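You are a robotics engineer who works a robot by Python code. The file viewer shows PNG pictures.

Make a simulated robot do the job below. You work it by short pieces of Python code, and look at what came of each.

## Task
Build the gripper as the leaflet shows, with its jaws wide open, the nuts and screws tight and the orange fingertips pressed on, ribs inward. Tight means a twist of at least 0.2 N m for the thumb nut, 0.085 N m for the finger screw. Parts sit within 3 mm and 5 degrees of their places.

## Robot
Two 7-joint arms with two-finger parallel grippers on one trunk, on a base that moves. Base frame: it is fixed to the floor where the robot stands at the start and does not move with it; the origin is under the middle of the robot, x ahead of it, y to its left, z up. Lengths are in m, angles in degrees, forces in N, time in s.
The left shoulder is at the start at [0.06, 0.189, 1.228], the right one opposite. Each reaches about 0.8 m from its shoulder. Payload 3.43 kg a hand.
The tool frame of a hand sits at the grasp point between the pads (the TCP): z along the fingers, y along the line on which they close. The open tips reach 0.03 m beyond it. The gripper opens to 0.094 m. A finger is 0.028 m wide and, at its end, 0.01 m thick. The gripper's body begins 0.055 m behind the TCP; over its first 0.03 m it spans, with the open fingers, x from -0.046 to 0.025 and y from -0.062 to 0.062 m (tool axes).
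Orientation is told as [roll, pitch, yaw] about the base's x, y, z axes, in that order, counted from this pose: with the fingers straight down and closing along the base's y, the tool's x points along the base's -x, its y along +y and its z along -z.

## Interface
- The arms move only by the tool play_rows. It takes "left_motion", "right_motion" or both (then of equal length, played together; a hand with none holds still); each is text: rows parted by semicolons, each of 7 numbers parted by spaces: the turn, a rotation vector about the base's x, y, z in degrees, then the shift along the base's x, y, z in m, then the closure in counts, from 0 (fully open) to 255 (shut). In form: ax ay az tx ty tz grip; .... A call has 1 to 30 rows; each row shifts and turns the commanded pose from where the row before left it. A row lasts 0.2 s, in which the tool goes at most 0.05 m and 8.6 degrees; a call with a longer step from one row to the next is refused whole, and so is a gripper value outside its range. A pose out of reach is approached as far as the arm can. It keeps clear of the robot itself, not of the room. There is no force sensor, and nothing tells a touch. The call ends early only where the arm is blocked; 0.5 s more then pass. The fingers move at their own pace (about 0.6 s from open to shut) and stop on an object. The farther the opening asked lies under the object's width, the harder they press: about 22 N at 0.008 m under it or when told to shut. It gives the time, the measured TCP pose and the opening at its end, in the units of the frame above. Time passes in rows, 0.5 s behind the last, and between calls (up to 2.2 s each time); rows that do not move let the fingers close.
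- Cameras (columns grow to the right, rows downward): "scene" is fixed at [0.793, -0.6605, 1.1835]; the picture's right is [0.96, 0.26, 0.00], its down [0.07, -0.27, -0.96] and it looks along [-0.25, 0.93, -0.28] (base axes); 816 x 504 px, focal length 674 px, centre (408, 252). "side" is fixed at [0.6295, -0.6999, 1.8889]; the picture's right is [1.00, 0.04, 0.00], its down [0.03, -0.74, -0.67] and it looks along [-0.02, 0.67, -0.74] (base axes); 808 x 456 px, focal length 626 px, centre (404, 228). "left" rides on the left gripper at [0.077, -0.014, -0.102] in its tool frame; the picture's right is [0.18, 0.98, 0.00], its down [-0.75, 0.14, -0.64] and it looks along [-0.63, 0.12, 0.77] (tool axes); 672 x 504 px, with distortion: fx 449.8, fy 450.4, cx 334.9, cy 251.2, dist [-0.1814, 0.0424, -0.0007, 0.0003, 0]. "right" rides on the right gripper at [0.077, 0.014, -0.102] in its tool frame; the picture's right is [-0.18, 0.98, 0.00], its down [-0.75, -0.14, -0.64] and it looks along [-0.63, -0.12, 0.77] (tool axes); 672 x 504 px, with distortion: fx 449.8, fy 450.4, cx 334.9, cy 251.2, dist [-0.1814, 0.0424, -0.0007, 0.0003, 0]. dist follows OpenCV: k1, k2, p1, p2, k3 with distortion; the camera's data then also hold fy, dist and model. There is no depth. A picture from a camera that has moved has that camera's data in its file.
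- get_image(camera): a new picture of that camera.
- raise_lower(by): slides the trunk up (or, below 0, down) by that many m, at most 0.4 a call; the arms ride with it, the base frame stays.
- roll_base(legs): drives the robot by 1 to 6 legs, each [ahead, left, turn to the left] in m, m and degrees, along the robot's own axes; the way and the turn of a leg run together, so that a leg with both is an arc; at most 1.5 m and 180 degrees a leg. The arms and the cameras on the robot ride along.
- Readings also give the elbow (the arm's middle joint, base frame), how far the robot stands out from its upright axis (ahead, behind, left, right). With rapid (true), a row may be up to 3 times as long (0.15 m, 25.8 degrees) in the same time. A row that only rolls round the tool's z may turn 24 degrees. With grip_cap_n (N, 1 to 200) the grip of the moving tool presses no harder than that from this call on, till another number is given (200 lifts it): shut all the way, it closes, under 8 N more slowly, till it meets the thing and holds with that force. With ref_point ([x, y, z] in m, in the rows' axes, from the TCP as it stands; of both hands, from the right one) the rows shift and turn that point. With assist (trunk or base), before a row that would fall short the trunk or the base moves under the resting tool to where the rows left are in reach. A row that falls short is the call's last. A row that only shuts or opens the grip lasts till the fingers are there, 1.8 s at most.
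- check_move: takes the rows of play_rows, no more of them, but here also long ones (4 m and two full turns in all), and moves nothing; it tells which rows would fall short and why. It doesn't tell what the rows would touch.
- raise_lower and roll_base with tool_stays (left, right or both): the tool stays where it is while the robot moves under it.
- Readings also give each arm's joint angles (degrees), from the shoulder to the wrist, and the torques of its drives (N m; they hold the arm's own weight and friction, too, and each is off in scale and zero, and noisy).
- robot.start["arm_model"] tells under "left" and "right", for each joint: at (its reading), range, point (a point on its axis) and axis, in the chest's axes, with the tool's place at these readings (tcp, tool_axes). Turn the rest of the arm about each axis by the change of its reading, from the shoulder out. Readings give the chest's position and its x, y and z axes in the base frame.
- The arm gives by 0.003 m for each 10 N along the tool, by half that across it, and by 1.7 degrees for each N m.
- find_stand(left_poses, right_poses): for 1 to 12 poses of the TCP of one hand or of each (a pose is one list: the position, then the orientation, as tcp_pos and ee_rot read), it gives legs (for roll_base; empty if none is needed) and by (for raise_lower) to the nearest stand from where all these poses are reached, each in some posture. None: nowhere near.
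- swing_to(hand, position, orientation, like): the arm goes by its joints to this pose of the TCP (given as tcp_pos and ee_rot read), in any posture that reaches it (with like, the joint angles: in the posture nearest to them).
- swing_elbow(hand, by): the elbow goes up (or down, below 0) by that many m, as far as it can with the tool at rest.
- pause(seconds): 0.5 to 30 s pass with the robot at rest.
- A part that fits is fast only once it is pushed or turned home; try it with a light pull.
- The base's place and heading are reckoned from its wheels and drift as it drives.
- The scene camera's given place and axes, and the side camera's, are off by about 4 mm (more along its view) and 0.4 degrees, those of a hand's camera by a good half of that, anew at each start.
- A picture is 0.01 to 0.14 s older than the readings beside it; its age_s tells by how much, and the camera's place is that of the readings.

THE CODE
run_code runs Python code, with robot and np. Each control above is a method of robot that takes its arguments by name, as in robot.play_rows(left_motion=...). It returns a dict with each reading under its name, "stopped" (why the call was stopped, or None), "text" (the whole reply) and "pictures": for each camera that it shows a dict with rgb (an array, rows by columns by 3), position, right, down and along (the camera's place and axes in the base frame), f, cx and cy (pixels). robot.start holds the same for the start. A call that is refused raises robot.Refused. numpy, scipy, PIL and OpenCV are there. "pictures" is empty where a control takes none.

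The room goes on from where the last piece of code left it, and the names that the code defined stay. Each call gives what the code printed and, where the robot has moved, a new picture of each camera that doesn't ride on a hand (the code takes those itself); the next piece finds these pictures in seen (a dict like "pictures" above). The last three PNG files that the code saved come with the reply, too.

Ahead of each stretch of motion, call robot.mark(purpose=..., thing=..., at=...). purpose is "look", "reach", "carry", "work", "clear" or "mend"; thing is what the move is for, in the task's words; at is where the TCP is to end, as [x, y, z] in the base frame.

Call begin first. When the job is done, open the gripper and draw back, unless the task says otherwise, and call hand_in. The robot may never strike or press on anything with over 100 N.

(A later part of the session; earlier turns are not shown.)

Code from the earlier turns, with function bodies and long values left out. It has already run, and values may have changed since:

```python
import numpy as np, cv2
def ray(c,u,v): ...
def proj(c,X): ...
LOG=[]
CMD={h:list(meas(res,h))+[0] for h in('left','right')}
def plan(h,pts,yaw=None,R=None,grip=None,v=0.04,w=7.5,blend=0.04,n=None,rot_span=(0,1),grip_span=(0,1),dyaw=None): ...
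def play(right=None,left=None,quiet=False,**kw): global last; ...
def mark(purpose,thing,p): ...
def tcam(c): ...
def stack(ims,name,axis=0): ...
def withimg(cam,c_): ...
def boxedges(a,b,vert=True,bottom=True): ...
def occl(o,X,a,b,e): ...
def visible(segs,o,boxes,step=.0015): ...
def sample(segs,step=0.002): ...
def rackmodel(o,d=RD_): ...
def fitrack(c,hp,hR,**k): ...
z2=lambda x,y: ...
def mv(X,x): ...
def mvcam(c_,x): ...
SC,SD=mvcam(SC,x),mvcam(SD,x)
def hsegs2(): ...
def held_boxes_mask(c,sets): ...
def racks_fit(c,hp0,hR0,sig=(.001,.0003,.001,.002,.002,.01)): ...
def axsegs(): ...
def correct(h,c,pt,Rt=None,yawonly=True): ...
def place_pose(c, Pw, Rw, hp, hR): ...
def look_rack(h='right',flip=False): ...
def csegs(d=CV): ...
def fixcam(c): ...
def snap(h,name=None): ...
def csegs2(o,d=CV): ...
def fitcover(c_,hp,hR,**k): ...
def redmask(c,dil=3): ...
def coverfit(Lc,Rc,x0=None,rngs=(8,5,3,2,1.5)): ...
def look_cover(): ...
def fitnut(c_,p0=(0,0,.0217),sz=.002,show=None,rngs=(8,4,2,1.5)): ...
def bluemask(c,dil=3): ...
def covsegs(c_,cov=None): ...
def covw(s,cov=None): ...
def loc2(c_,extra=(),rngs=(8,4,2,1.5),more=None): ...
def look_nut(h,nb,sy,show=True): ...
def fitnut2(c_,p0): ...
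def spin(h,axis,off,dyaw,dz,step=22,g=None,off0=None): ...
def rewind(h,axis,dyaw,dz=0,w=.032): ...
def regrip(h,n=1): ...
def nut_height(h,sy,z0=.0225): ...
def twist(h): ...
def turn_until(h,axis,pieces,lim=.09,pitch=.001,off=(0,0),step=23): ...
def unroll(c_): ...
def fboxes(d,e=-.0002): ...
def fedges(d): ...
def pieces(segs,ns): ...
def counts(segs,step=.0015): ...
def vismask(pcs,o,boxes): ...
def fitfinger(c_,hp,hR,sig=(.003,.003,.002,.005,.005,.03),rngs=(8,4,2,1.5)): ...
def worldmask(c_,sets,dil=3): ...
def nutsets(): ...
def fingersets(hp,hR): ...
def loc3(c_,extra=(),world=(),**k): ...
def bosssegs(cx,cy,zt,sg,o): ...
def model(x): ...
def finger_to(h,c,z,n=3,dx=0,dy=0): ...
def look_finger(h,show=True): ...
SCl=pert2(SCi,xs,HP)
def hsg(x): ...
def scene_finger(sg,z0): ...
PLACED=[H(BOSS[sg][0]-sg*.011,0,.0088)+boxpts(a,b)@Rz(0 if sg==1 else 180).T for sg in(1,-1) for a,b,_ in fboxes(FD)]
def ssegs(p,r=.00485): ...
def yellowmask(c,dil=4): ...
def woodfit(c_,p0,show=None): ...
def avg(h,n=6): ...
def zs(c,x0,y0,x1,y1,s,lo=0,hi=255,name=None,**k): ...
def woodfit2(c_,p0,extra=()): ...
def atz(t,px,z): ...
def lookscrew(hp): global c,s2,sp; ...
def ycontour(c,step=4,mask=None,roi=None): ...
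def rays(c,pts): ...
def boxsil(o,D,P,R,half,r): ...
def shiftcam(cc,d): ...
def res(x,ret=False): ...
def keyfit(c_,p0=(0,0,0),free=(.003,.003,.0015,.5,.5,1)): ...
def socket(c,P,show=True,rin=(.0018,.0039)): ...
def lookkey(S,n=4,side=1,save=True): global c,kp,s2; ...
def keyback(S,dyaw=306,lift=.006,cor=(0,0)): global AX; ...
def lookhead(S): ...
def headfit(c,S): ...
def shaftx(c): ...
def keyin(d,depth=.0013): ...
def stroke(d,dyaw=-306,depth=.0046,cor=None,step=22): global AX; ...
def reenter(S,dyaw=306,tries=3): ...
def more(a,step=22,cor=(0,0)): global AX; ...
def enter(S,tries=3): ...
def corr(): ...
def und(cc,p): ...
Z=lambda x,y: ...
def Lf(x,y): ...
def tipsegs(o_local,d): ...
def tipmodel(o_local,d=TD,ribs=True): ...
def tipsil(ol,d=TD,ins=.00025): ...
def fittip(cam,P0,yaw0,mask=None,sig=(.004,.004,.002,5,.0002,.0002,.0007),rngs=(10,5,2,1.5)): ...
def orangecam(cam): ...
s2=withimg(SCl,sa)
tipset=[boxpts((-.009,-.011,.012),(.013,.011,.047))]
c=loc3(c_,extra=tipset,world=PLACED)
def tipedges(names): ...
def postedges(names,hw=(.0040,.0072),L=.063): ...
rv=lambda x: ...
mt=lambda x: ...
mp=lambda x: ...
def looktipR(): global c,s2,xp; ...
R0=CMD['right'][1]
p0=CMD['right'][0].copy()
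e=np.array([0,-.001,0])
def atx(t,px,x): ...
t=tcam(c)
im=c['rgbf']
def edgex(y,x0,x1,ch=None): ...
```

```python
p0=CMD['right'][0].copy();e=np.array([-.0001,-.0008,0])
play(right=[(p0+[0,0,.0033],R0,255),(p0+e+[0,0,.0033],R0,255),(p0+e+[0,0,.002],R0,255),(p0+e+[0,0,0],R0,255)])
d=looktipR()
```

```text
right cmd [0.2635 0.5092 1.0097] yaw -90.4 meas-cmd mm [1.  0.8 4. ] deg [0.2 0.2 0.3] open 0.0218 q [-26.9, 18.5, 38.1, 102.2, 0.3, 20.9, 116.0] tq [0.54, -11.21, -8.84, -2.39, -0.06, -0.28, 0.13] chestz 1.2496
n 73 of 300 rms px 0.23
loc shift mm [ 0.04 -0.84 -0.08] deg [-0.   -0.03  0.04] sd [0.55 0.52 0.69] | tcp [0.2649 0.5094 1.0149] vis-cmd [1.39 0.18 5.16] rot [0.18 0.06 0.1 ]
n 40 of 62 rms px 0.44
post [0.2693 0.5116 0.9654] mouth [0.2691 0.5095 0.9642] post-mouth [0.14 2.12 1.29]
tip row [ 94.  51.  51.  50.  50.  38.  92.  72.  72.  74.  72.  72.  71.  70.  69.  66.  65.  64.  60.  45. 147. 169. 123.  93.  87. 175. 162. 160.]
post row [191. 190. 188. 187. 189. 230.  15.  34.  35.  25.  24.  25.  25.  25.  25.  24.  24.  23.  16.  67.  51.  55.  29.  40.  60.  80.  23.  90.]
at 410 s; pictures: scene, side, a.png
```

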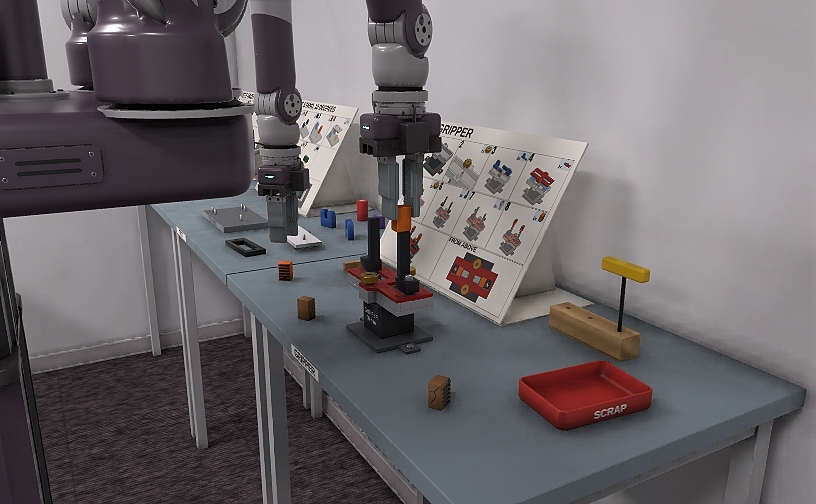

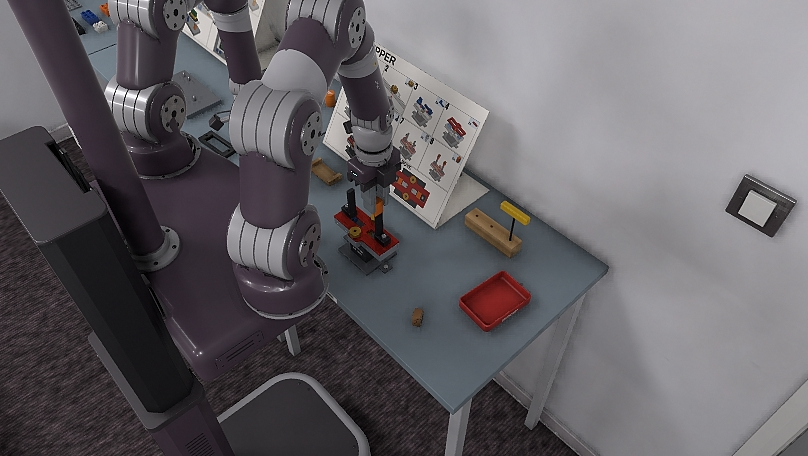

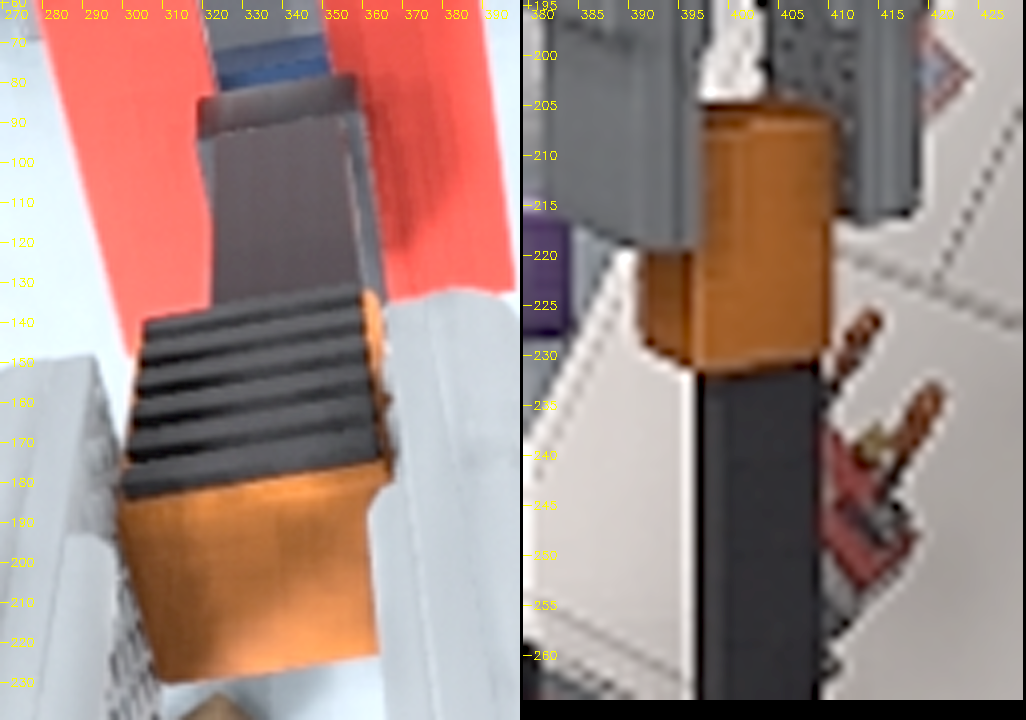

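```python
p0=CMD['right'][0].copy()
play(right=[(p0+[0,0,.0014],R0,255)]+[(p0+[0,k,.0014],R0,255) for k in(.0007,.0013,.0019,.0024)]+[(p0+[0,.0024,.0005],R0,255)])
d=looktipR()
```

```text
right cmd [0.2635 0.5116 1.0102] yaw -90.4 meas-cmd mm [0.3 0.6 3.3] deg [-0.1  0.   0.2] open 0.0218 q [-26.8, 19.0, 37.7, 101.4, 0.0, 21.8, 116.2] tq [-0.26, -11.32, -9.67, -3.17, -0.03, -0.37, 0.08] chestz 1.2496
n 75 of 300 rms px 0.23
loc shift mm [ 0.44 -0.95  0.76] deg [-0.   -0.03 -0.03] sd [0.54 0.52 0.7 ] | tcp [0.2647 0.5122 1.0148] vis-cmd [1.17 0.55 4.62] rot [-0.1  -0.05  0.14]
n 45 of 62 rms px 0.37
post [0.2693 0.5126 0.9654] mouth [0.269  0.512  0.9641] post-mouth [0.26 0.66 1.31]
tip row [201. 222.  53.  60.  58.  60.  57.  48.  87.  75.  76.  74.  73.  72.  71.  70.  69.  68.  66.  65.  64.  53. 142.  93.  87. 174. 160. 159.]
post row [192. 190. 188. 187. 187. 188. 231.  12.  28.  34.  26.  26.  26.  26.  26.  26.  25.  25.  25.  20.  61.  55.  28.  41.  60.  80.  23.  90.]
at 412 s; pictures: scene, side, a.png
```

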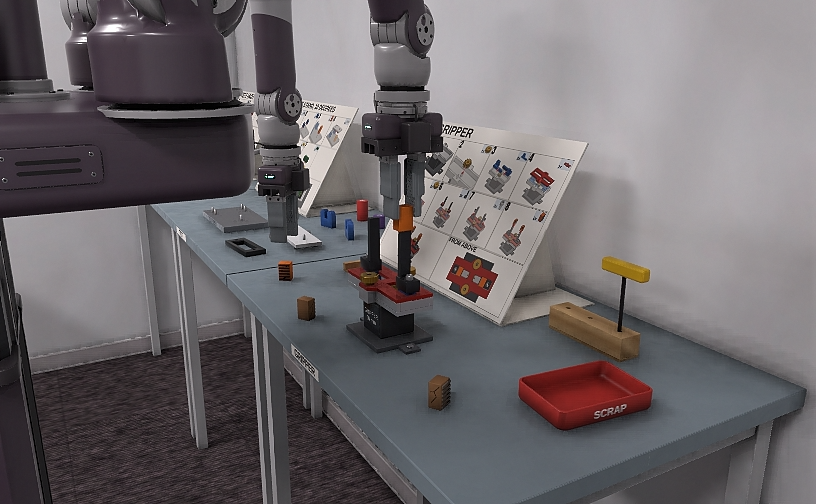

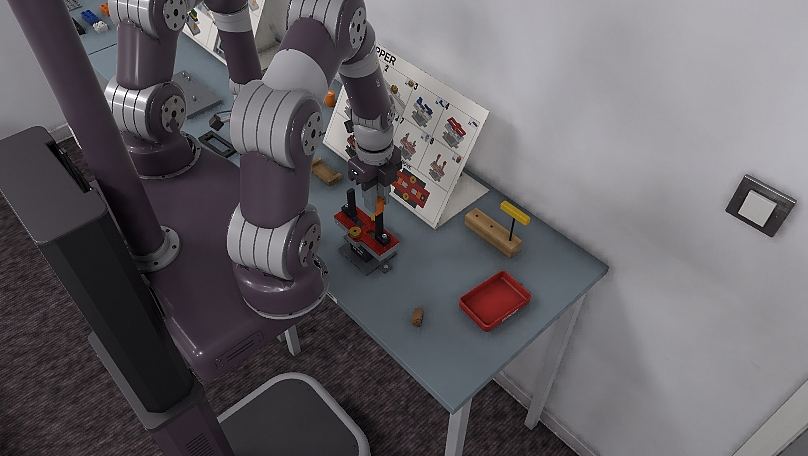

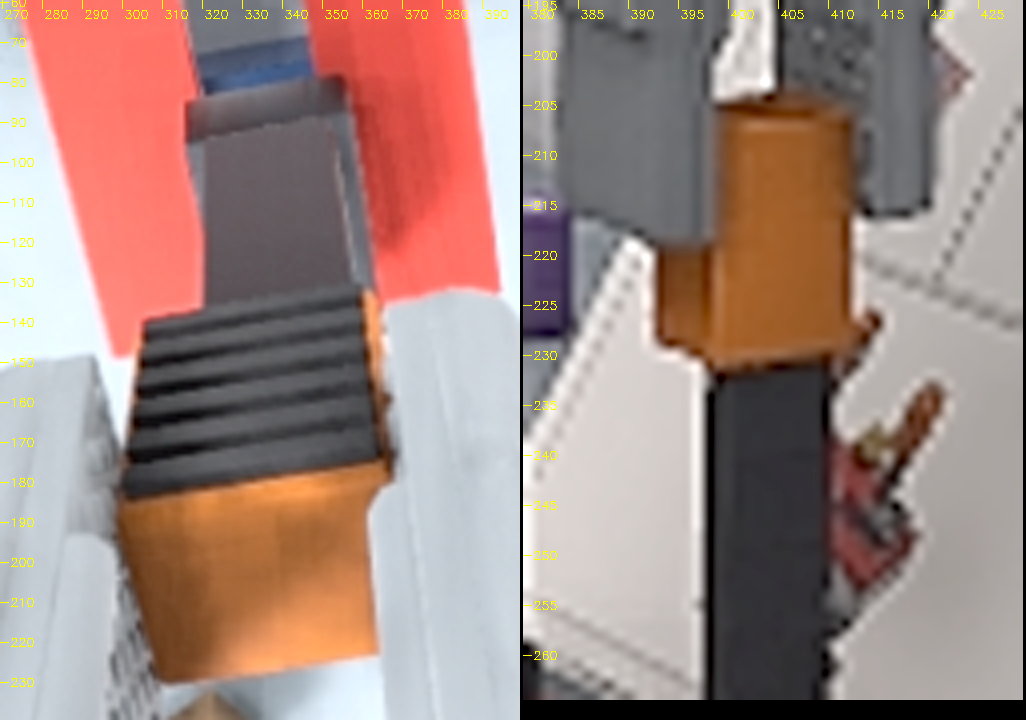

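```python
p0=CMD['right'][0].copy()
play(right=[(p0+[.0001,0,.001],R0,255)]+[(p0+[.0003,k,.001],R0,255) for k in(.0004,.0008,.0011)]+[(p0+[.0003,.0011,0],R0,255)])
d=looktipR()
```

```text
right cmd [0.2638 0.5127 1.0102] yaw -90.4 meas-cmd mm [-0.5  1.3  4.3] deg [-0.1  0.   0.2] open 0.0218 q [-26.7, 19.3, 37.6, 101.1, 0.1, 22.1, 116.0] tq [0.16, -11.12, -9.63, -3.26, -0.08, -0.42, 0.12] chestz 1.2496
n 75 of 300 rms px 0.21
loc shift mm [0.25 0.39 0.69] deg [ 0.02 -0.02 -0.03] sd [0.54 0.52 0.69] | tcp [0.2644 0.5138 1.0147] vis-cmd [0.61 1.03 4.53] rot [-0.2  -0.16  0.16]
n 43 of 62 rms px 0.44
post [0.2693 0.5128 0.9654] mouth [0.2688 0.5135 0.964 ] post-mouth [ 0.44 -0.66  1.39]
tip row [199. 203. 211.  69.  62.  62.  63.  58.  68.  84.  74.  74.  72.  72.  71.  71.  69.  68.  67.  66.  63.  62.  56. 101.  88. 175. 162. 160.]
post row [192. 190. 189. 187. 187. 187. 215.  81.  16.  34.  34.  24.  26.  26.  25.  25.  24.  24.  24.  18.  54.  57.  28.  40.  60.  81.  24.  90.]
at 413 s; pictures: scene, side, a.png
```

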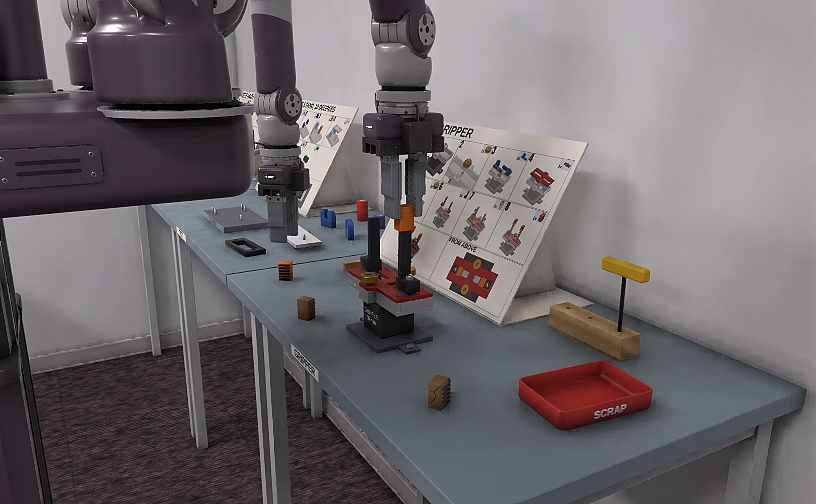

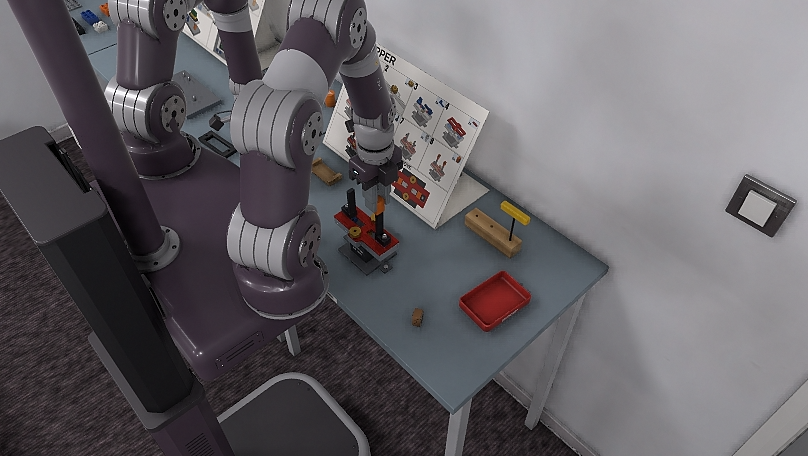

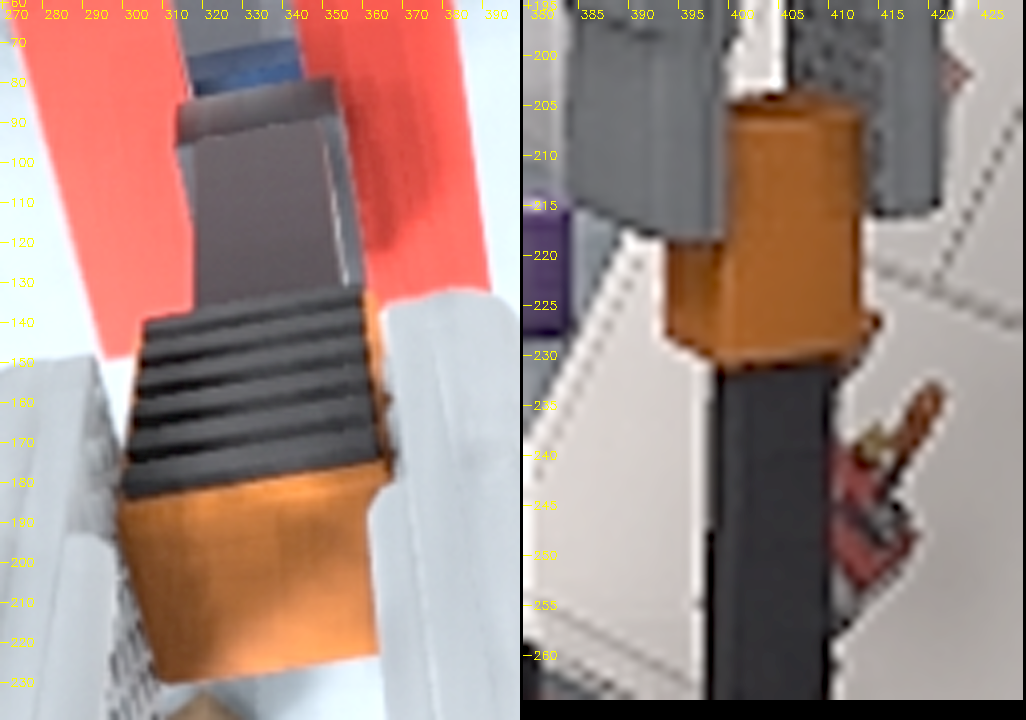

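```python
def postline(c,xface=0.):
    t=tcam(c);im=c['rgbf'];L=[];Rr=[]
    def ex(y,x0,x1,sgn,ch):
        pr=(im[y,x0:x1]@np.array(ch));g=np.gradient(pr)*sgn;k=g.argmax();i=np.arange(max(k-1,0),min(k+2,len(g)));w=g[i].clip(0);return x0+(i*w).sum()/w.sum()
    for y in range(118,135,2): L.append(atx(t,(ex(y,308,328,-1,(1,0,0)),y),xface)[1:])
    L=np.array(L);k=np.polyfit(L[:,1],L[:,0],1);print('left edge y at z',L[:,1].mean().round(4),(L[:,0].mean()*1e3).round(2),'slope deg %.1f'%np.degrees(k[0]),'at mouth %.2f'%(np.polyval(k,.05)*1e3))
ids=[i for i,cc in enumerate(LOG) if cc.get('hand')=='right'][-7:]
ims=[]
for i in ids:
    cc=dict(LOG[i]);cc['rgbf']=cc['rgb'].astype(float)
    try: postline(cc)
    except Exception as e: print(e)
    ims.append(zs(cc,298,70,372,150,5,0,130,gamma=.8,grid=10))
stack([np.concatenate(ims[:4],1),np.concatenate(ims[4:],1)],'a.png',0)
sd_=avg('side',6);print(sd_['position']);q=proj(SD,np.array([[.269,.511,.965]]))[0].astype(int)
zs(sd_,q[0]-25,q[1]-30,q[0]+25,q[1]+30,14,0,200,'b.png',gamma=.7,grid=5)
```

```text
left edge y at z 0.076 -9.92 slope deg -1.6 at mouth -9.19
left edge y at z 0.0753 -8.27 slope deg -0.4 at mouth -8.11
left edge y at z 0.0758 -9.44 slope deg -0.3 at mouth -9.31
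left edge y at z 0.0757 -9.12 slope deg -0.2 at mouth -9.01
left edge y at z 0.0744 -6.18 slope deg -1.1 at mouth -5.71
left edge y at z 0.0748 -7.04 slope deg -1.5 at mouth -6.39
left edge y at z 0.0752 -8.12 slope deg -1.0 at mouth -7.68
[ 0.94   -0.0498  1.8889]
at 413 s; pictures: a.png, b.png
```

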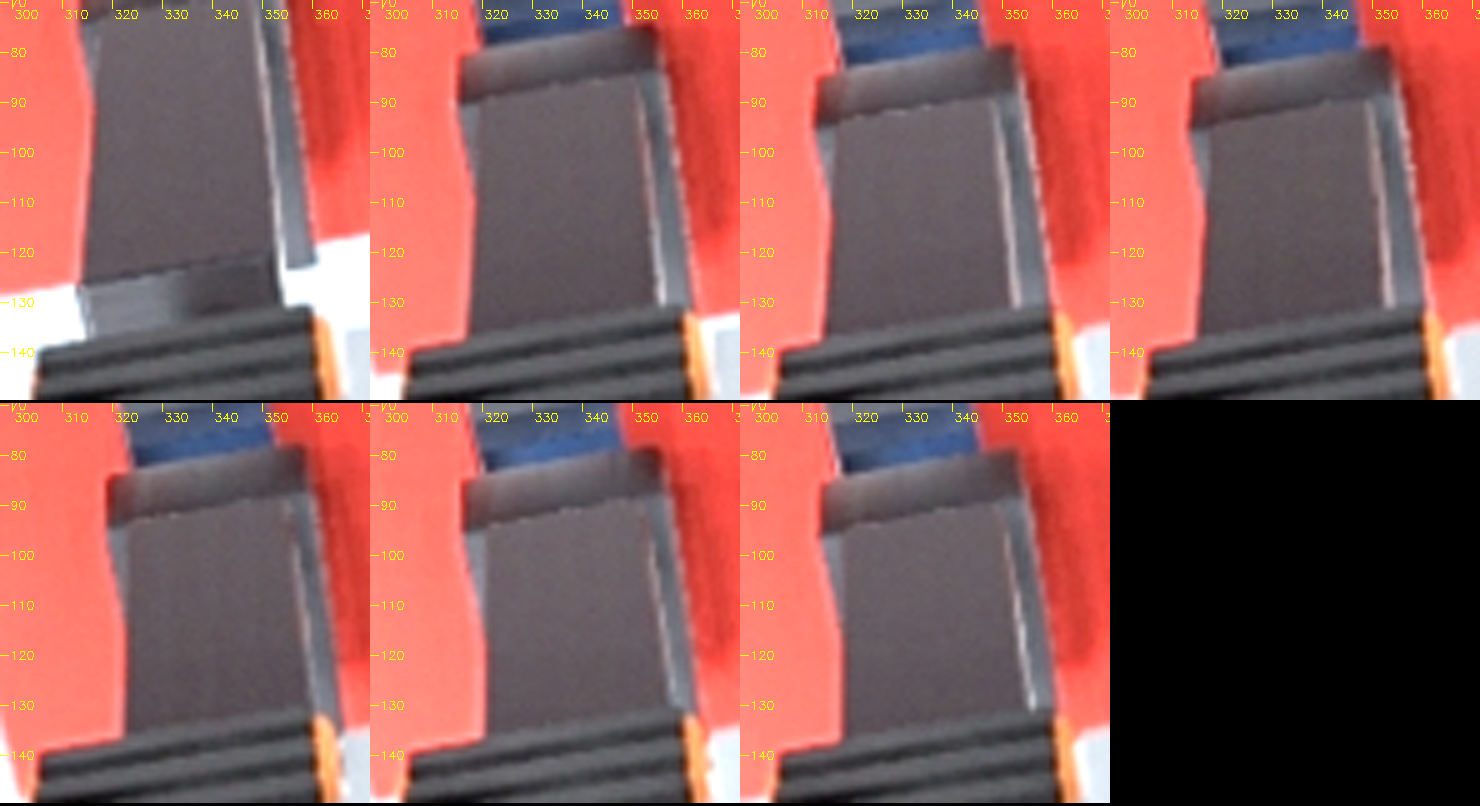

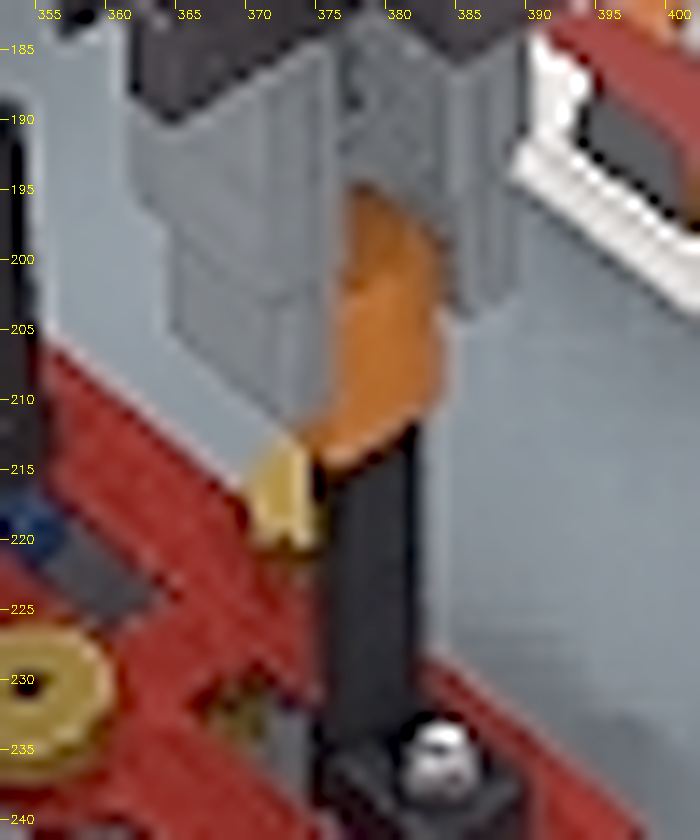

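```python
p0=CMD['right'][0].copy()
mark('mend','right orange fingertip',[.2648,.5108,1.0131])
play(right=[(p0+[0,0,.003],R0,255),(np.array([.2648,.5108,1.0132]),R0,255)])
d=looktipR();postline(c)
```

```text
right cmd [0.2648 0.5108 1.0132] yaw -90.4 meas-cmd mm [0.3 1.1 1.9] deg [0.1 0.2 0.2] open 0.0218 q [-26.7, 18.4, 37.9, 102.1, 0.2, 21.3, 115.9] tq [0.37, -12.62, -10.47, -3.06, -0.04, 0.02, 0.1] chestz 1.2486
n 74 of 300 rms px 0.22
loc shift mm [-0.06 -1.01  0.77] deg [-0.01 -0.01  0.05] sd [0.55 0.53 0.69] | tcp [0.2655 0.5108 1.0162] vis-cmd [0.65 0.02 3.02] rot [0.2  0.07 0.13]
n 50 of 62 rms px 0.42
post [0.2693 0.5117 0.9654] mouth [0.2697 0.5109 0.9655] post-mouth [-0.42  0.86 -0.08]
tip row [213. 156.  45.  51.  51.  50.  42.  99.  72.  73.  73.  72.  72.  71.  71.  70.  68.  67.  67.  66.  56. 124. 170. 122. 135. 169. 162. 162.]
post row [192. 190. 188. 187. 189. 231.  14.  31.  36.  24.  24.  25.  24.  25.  25.  25.  25.  24.  19.  50.  53.  55.  28.  41.  60.  80.  23.  90.]
left edge y at z 0.075 -7.57 slope deg -0.3 at mouth -7.43
at 414 s; pictures: scene, side, a.png
```

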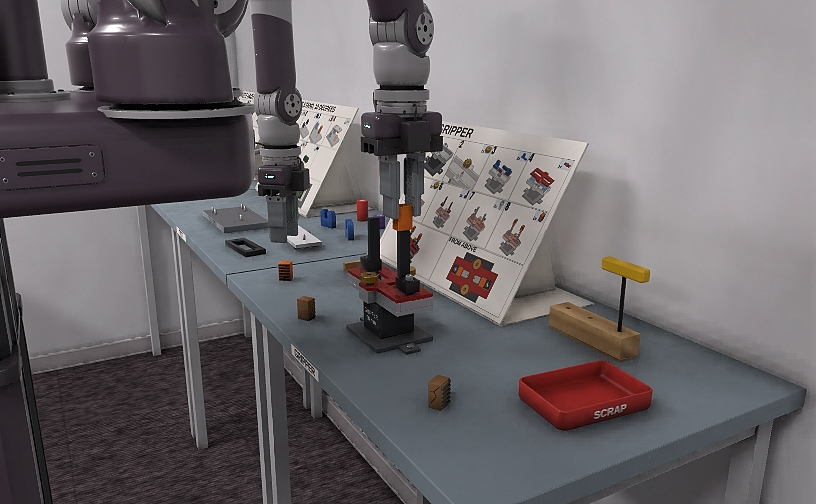

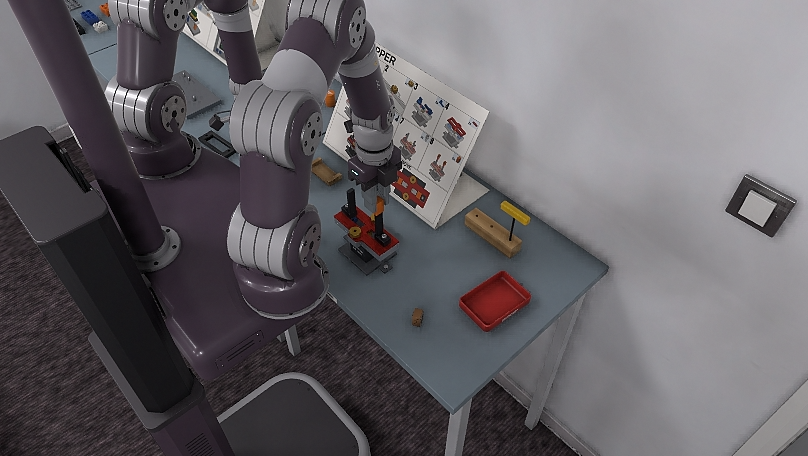

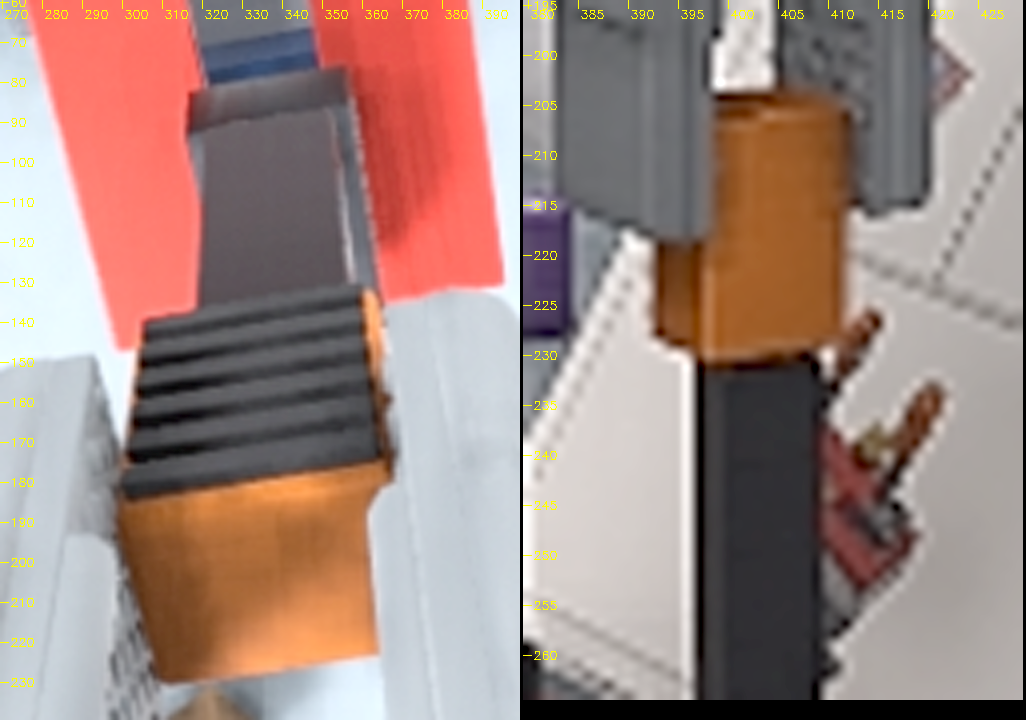

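```python
p0=CMD['right'][0].copy();e=np.array([.0007,.0006,0])
mark('work','right orange fingertip',p0+e-[0,0,.03])
play(right=[(p0+e+[0,0,-.0004],R0,255),(p0+e+[0,0,-.0016],R0,255),(p0+e+[0,0,-.0032],R0,255)])
d=looktipR();postline(c,.0005)
```

```text
right cmd [0.2655 0.5114 1.01  ] yaw -90.4 meas-cmd mm [0.6 0.3 1.5] deg [0.1 0.2 0.2] open 0.0218 q [-26.5, 19.0, 38.1, 101.7, 0.2, 21.0, 115.8] tq [0.51, -12.98, -9.98, -2.98, -0.04, -0.15, 0.12] chestz 1.2486
n 76 of 300 rms px 0.22
loc shift mm [ 0.73 -1.94  1.09] deg [-0.02 -0.02 -0.01] sd [0.53 0.52 0.66] | tcp [0.2661 0.5118 1.0124] vis-cmd [0.61 0.4  2.42] rot [ 0.09 -0.06  0.1 ]
n 45 of 62 rms px 0.47
post [0.2693 0.5117 0.9654] mouth [0.2705 0.5118 0.9617] post-mouth [-1.17 -0.01  3.71]
tip row [197. 216. 130.  56.  62.  61.  62.  54.  94.  72.  75.  74.  73.  72.  72.  71.  71.  69.  67.  67.  66.  65.  58.  50. 109. 171. 158. 157.]
post row [192. 190. 188. 187. 188. 229.  18.  30.  36.  25.  25.  25.  25.  25.  25.  25.  25.  24.  19.  50.  53.  55.  28.  41.  60.  80.  23.  91.]
left edge y at z 0.0743 -8.41 slope deg -0.2 at mouth -8.34
at 415 s; pictures: scene, side, a.png
```

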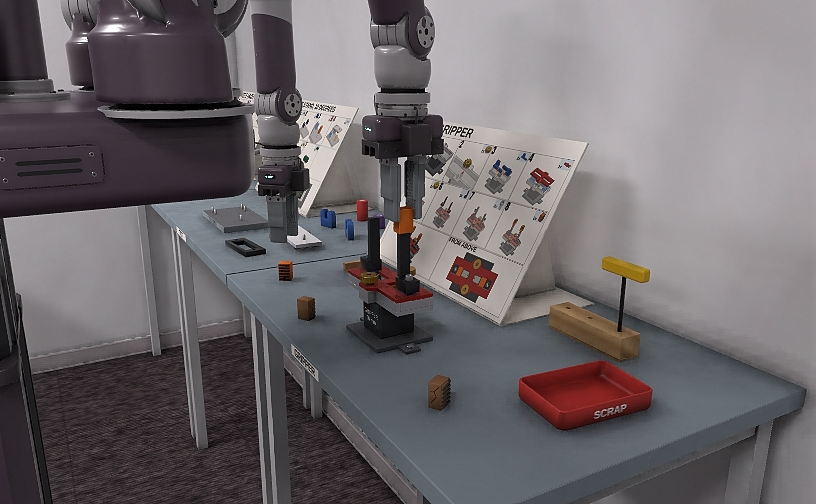

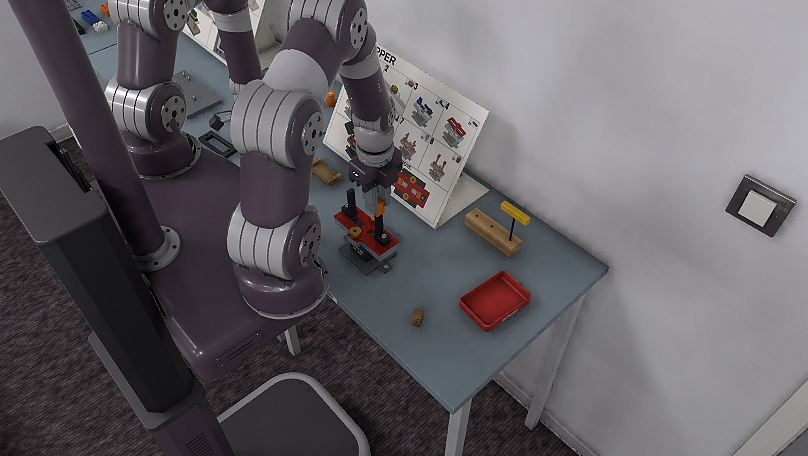

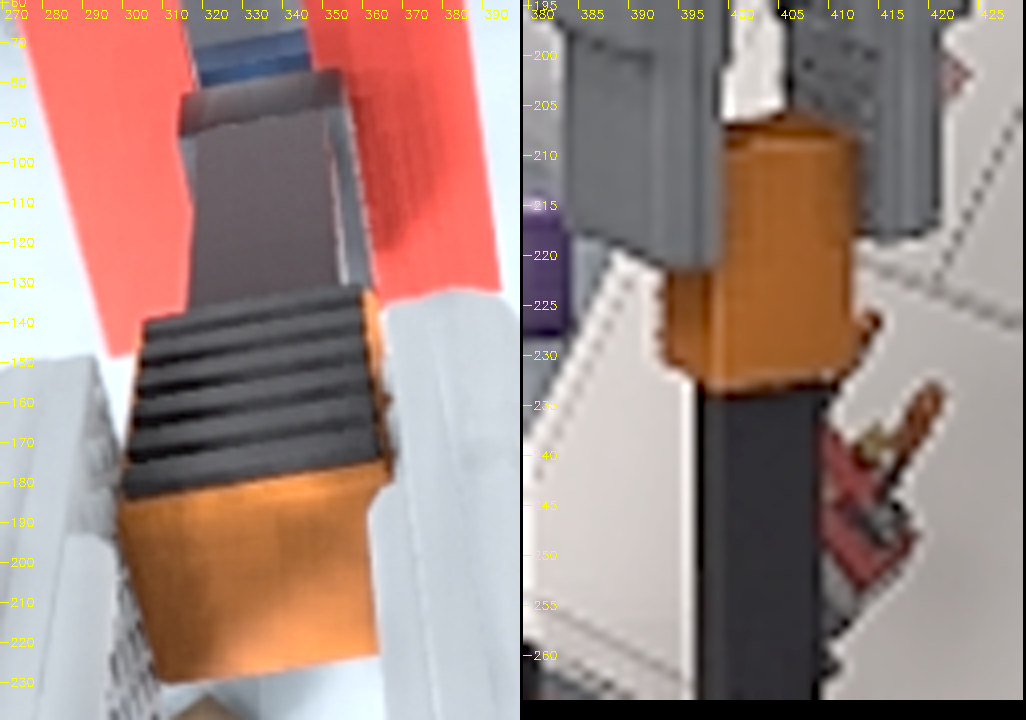

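```python
p0=CMD['right'][0].copy()
def pushlook(h,ref):
    global c,s2
    c_=avg(h,3);c=loc3(c_,extra=tipset,world=PLACED);c['rgbf']=c_['rgbf']
    sa=avg('scene',3);s2=withimg(SCl,sa);s2['rgbf']=sa['rgbf']
    print('depth %.1f'%((ref-c['vp'][2])*1e3))
    stack([zs(c,270,60,400,260,3.5,0,200,gamma=.7,grid=10),zs(s2,355,195,430,290,7.5,gamma=.7,grid=5)],'a.png',1)
play(right=plan('right',[p0+[0,-.0002,-.017]],n=5),grip_cap_n=200)
pushlook('right',1.0147)
```

```text
right cmd [0.2655 0.5112 0.993 ] yaw -90.4 meas-cmd mm [0.7 1.  3.3] deg [0.  0.2 0.2] open 0.0217 q [-26.4, 21.2, 39.1, 100.6, 0.3, 18.9, 115.5] tq [1.42, -12.25, -8.46, -1.36, -0.11, -0.01, 0.09] chestz 1.2486
n 71 of 300 rms px 0.22
loc shift mm [-0.28 -0.27  1.39] deg [ 0.01 -0.02  0.  ] sd [0.47 0.46 0.62] | tcp [0.2672 0.5118 0.9967] vis-cmd [1.69 0.58 3.74] rot [0.01 0.01 0.21]
depth 18.0
at 416 s; pictures: scene, side, a.png
```

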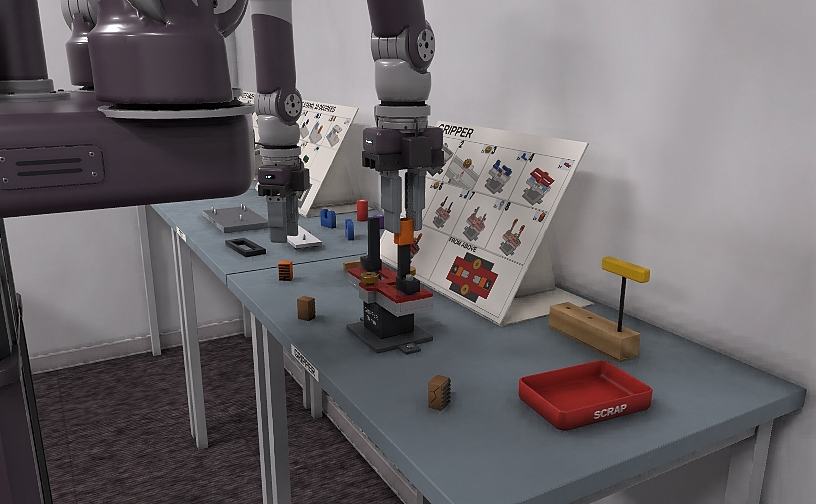

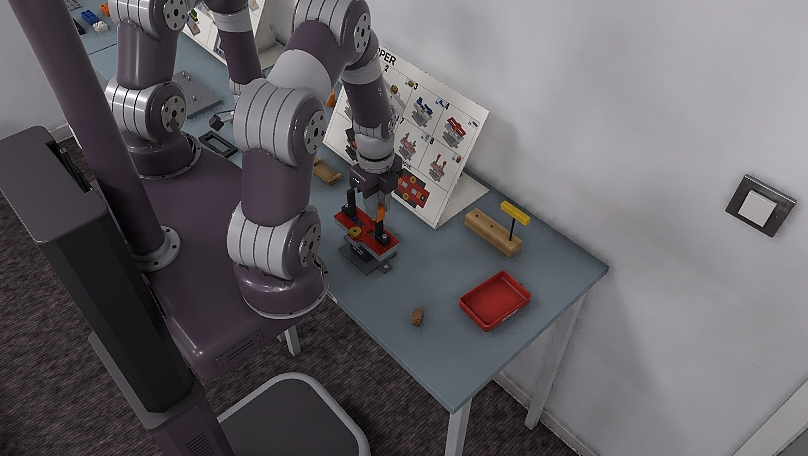

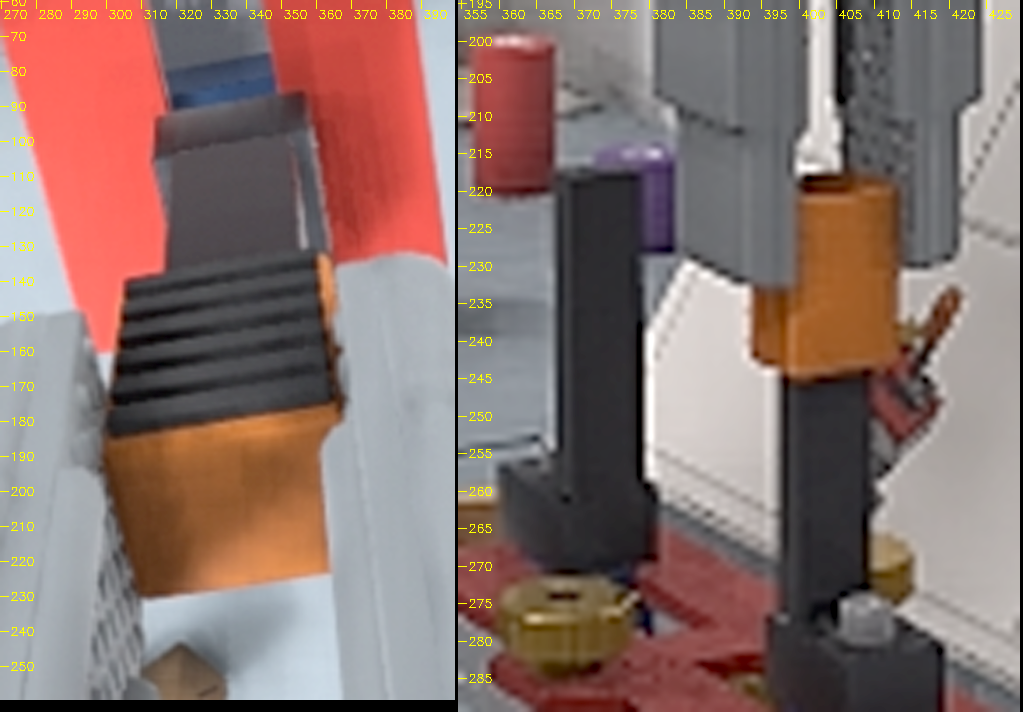

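```python
p0=CMD['right'][0].copy()
play(right=plan('right',[p0+[-.0003,0,-.008]],n=4))
pushlook('right',1.0147)
```

```text
right cmd [0.2652 0.5112 0.985 ] yaw -90.4 meas-cmd mm [0.7 1.6 4.9] deg [0.  0.1 0.2] open 0.0217 q [-26.4, 22.4, 39.4, 99.8, 0.1, 18.3, 115.7] tq [0.89, -10.72, -8.2, -2.41, -0.03, -0.31, 0.06] chestz 1.2486
n 68 of 300 rms px 0.24
loc shift mm [ 0.12 -1.19  0.64] deg [-0.   -0.02 -0.01] sd [0.45 0.44 0.63] | tcp [0.2668 0.5119 0.9899] vis-cmd [1.58 0.71 4.94] rot [-0.04 -0.09  0.2 ]
depth 24.8
at 417 s; pictures: scene, side, a.png
```

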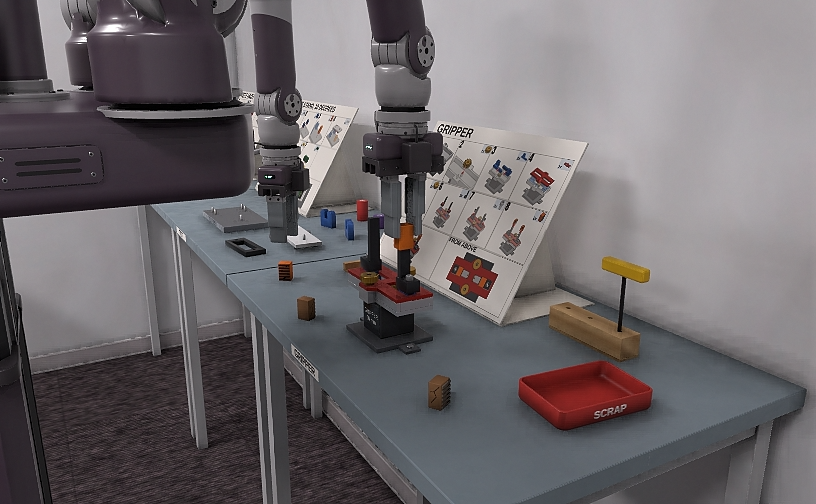

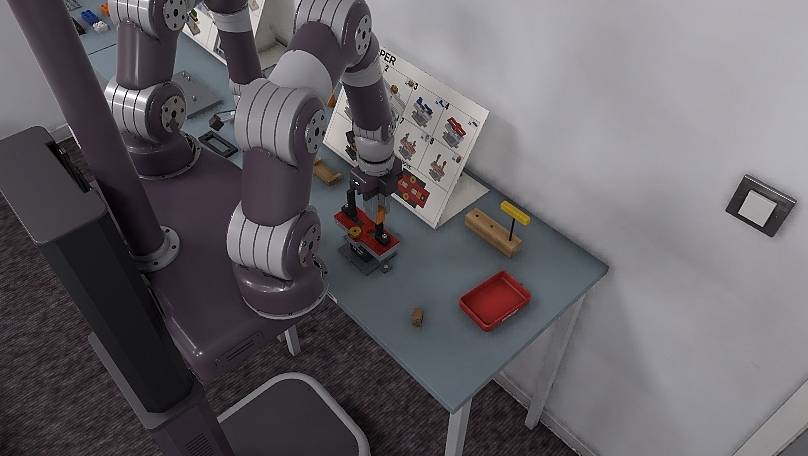

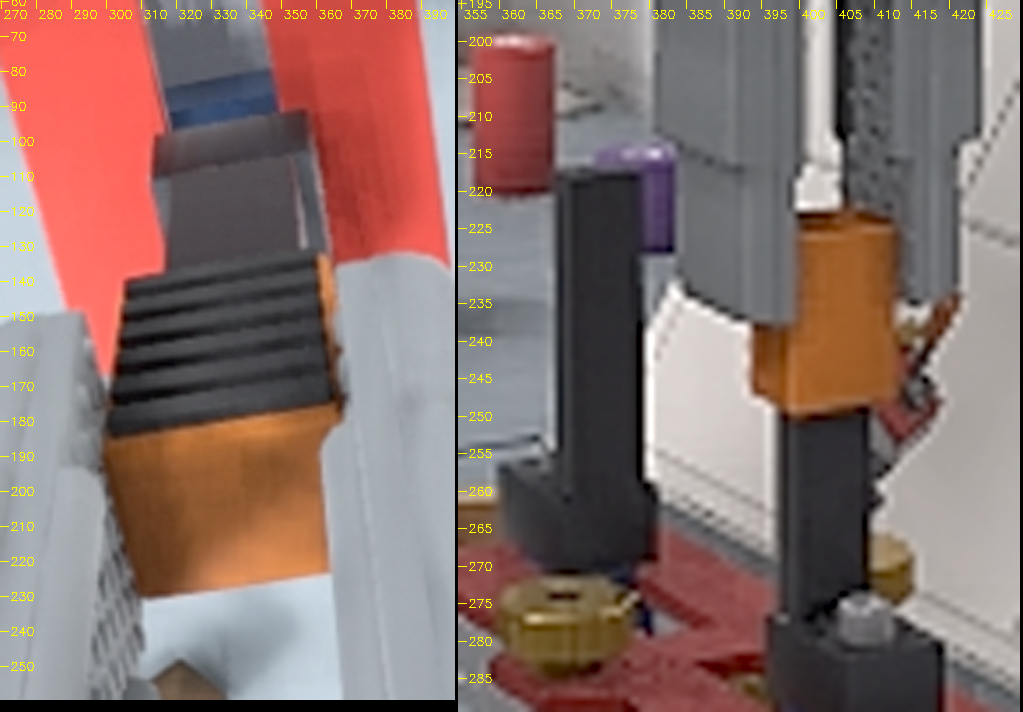

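```python
p0=CMD['right'][0].copy()
play(right=plan('right',[p0+[0,0,-.007]],n=4))
pushlook('right',1.0147)
```

```text
right cmd [0.2652 0.5112 0.978 ] yaw -90.4 meas-cmd mm [0.7 2.2 5.9] deg [0.  0.  0.2] open 0.0217 q [-26.6, 23.4, 39.7, 99.2, -0.4, 17.7, 116.5] tq [-0.87, -10.3, -8.04, -2.28, 0.02, -0.45, 0.14] chestz 1.2494
n 66 of 300 rms px 0.23
loc shift mm [-0.71  0.11  1.11] deg [ 0.01 -0.01 -0.01] sd [0.43 0.41 0.6 ] | tcp [0.2665 0.5117 0.984 ] vis-cmd [1.33 0.5  5.97] rot [ 0.08 -0.22  0.13]
depth 30.7
at 418 s; pictures: scene, side, a.png
```

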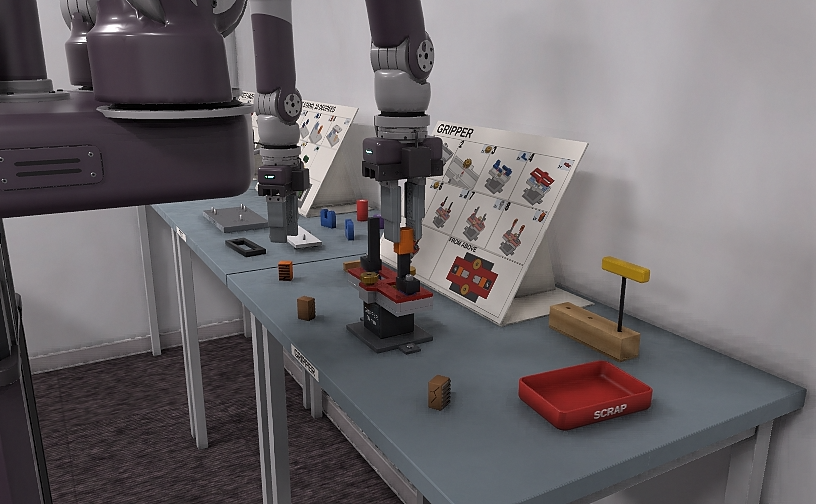

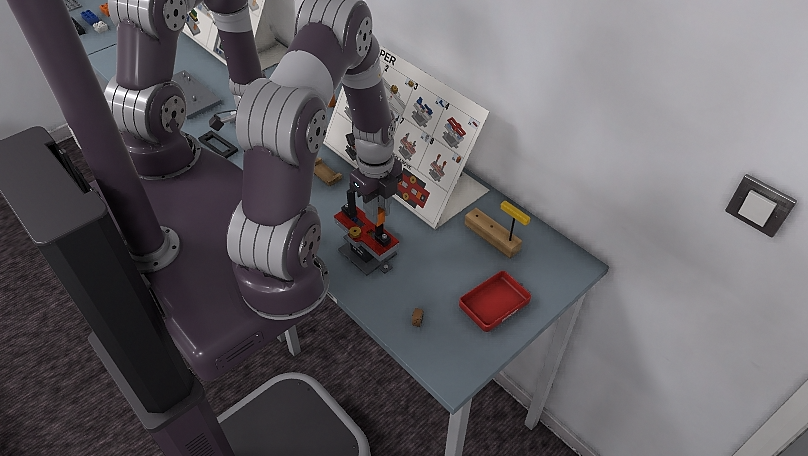

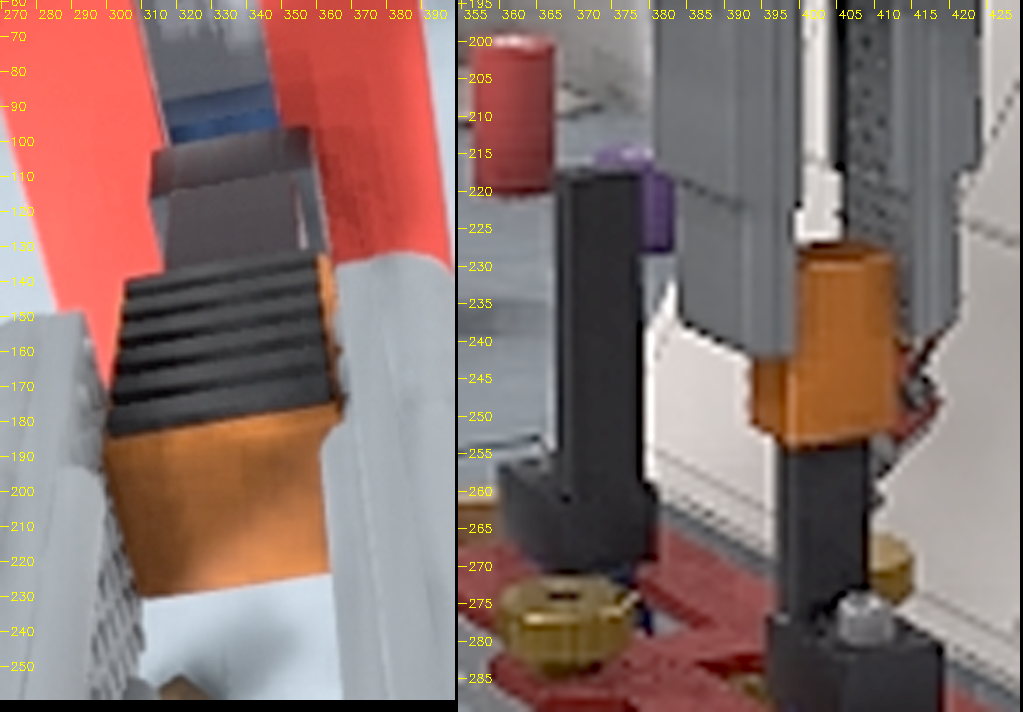

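```python
p0=CMD['right'][0].copy()
play(right=plan('right',[p0+[0,0,-.0035]],n=3))
pushlook('right',1.0147)
```

```text
right cmd [0.2652 0.5112 0.9745] yaw -90.4 meas-cmd mm [0.6 2.2 9.1] deg [ 0.1 -0.1  0.1] open 0.0217 q [-26.7, 23.6, 39.7, 99.0, -0.8, 17.6, 117.0] tq [-1.61, -4.95, -4.49, -1.6, 0.11, -0.73, 0.13] chestz 1.2506
n 64 of 300 rms px 0.24
loc shift mm [-0.79  0.08  0.96] deg [-0.01 -0.    0.02] sd [0.44 0.41 0.63] | tcp [0.2663 0.5117 0.9836] vis-cmd [1.1  0.46 9.11] rot [ 0.18 -0.29  0.1 ]
depth 31.1
at 419 s; pictures: scene, side, a.png
```

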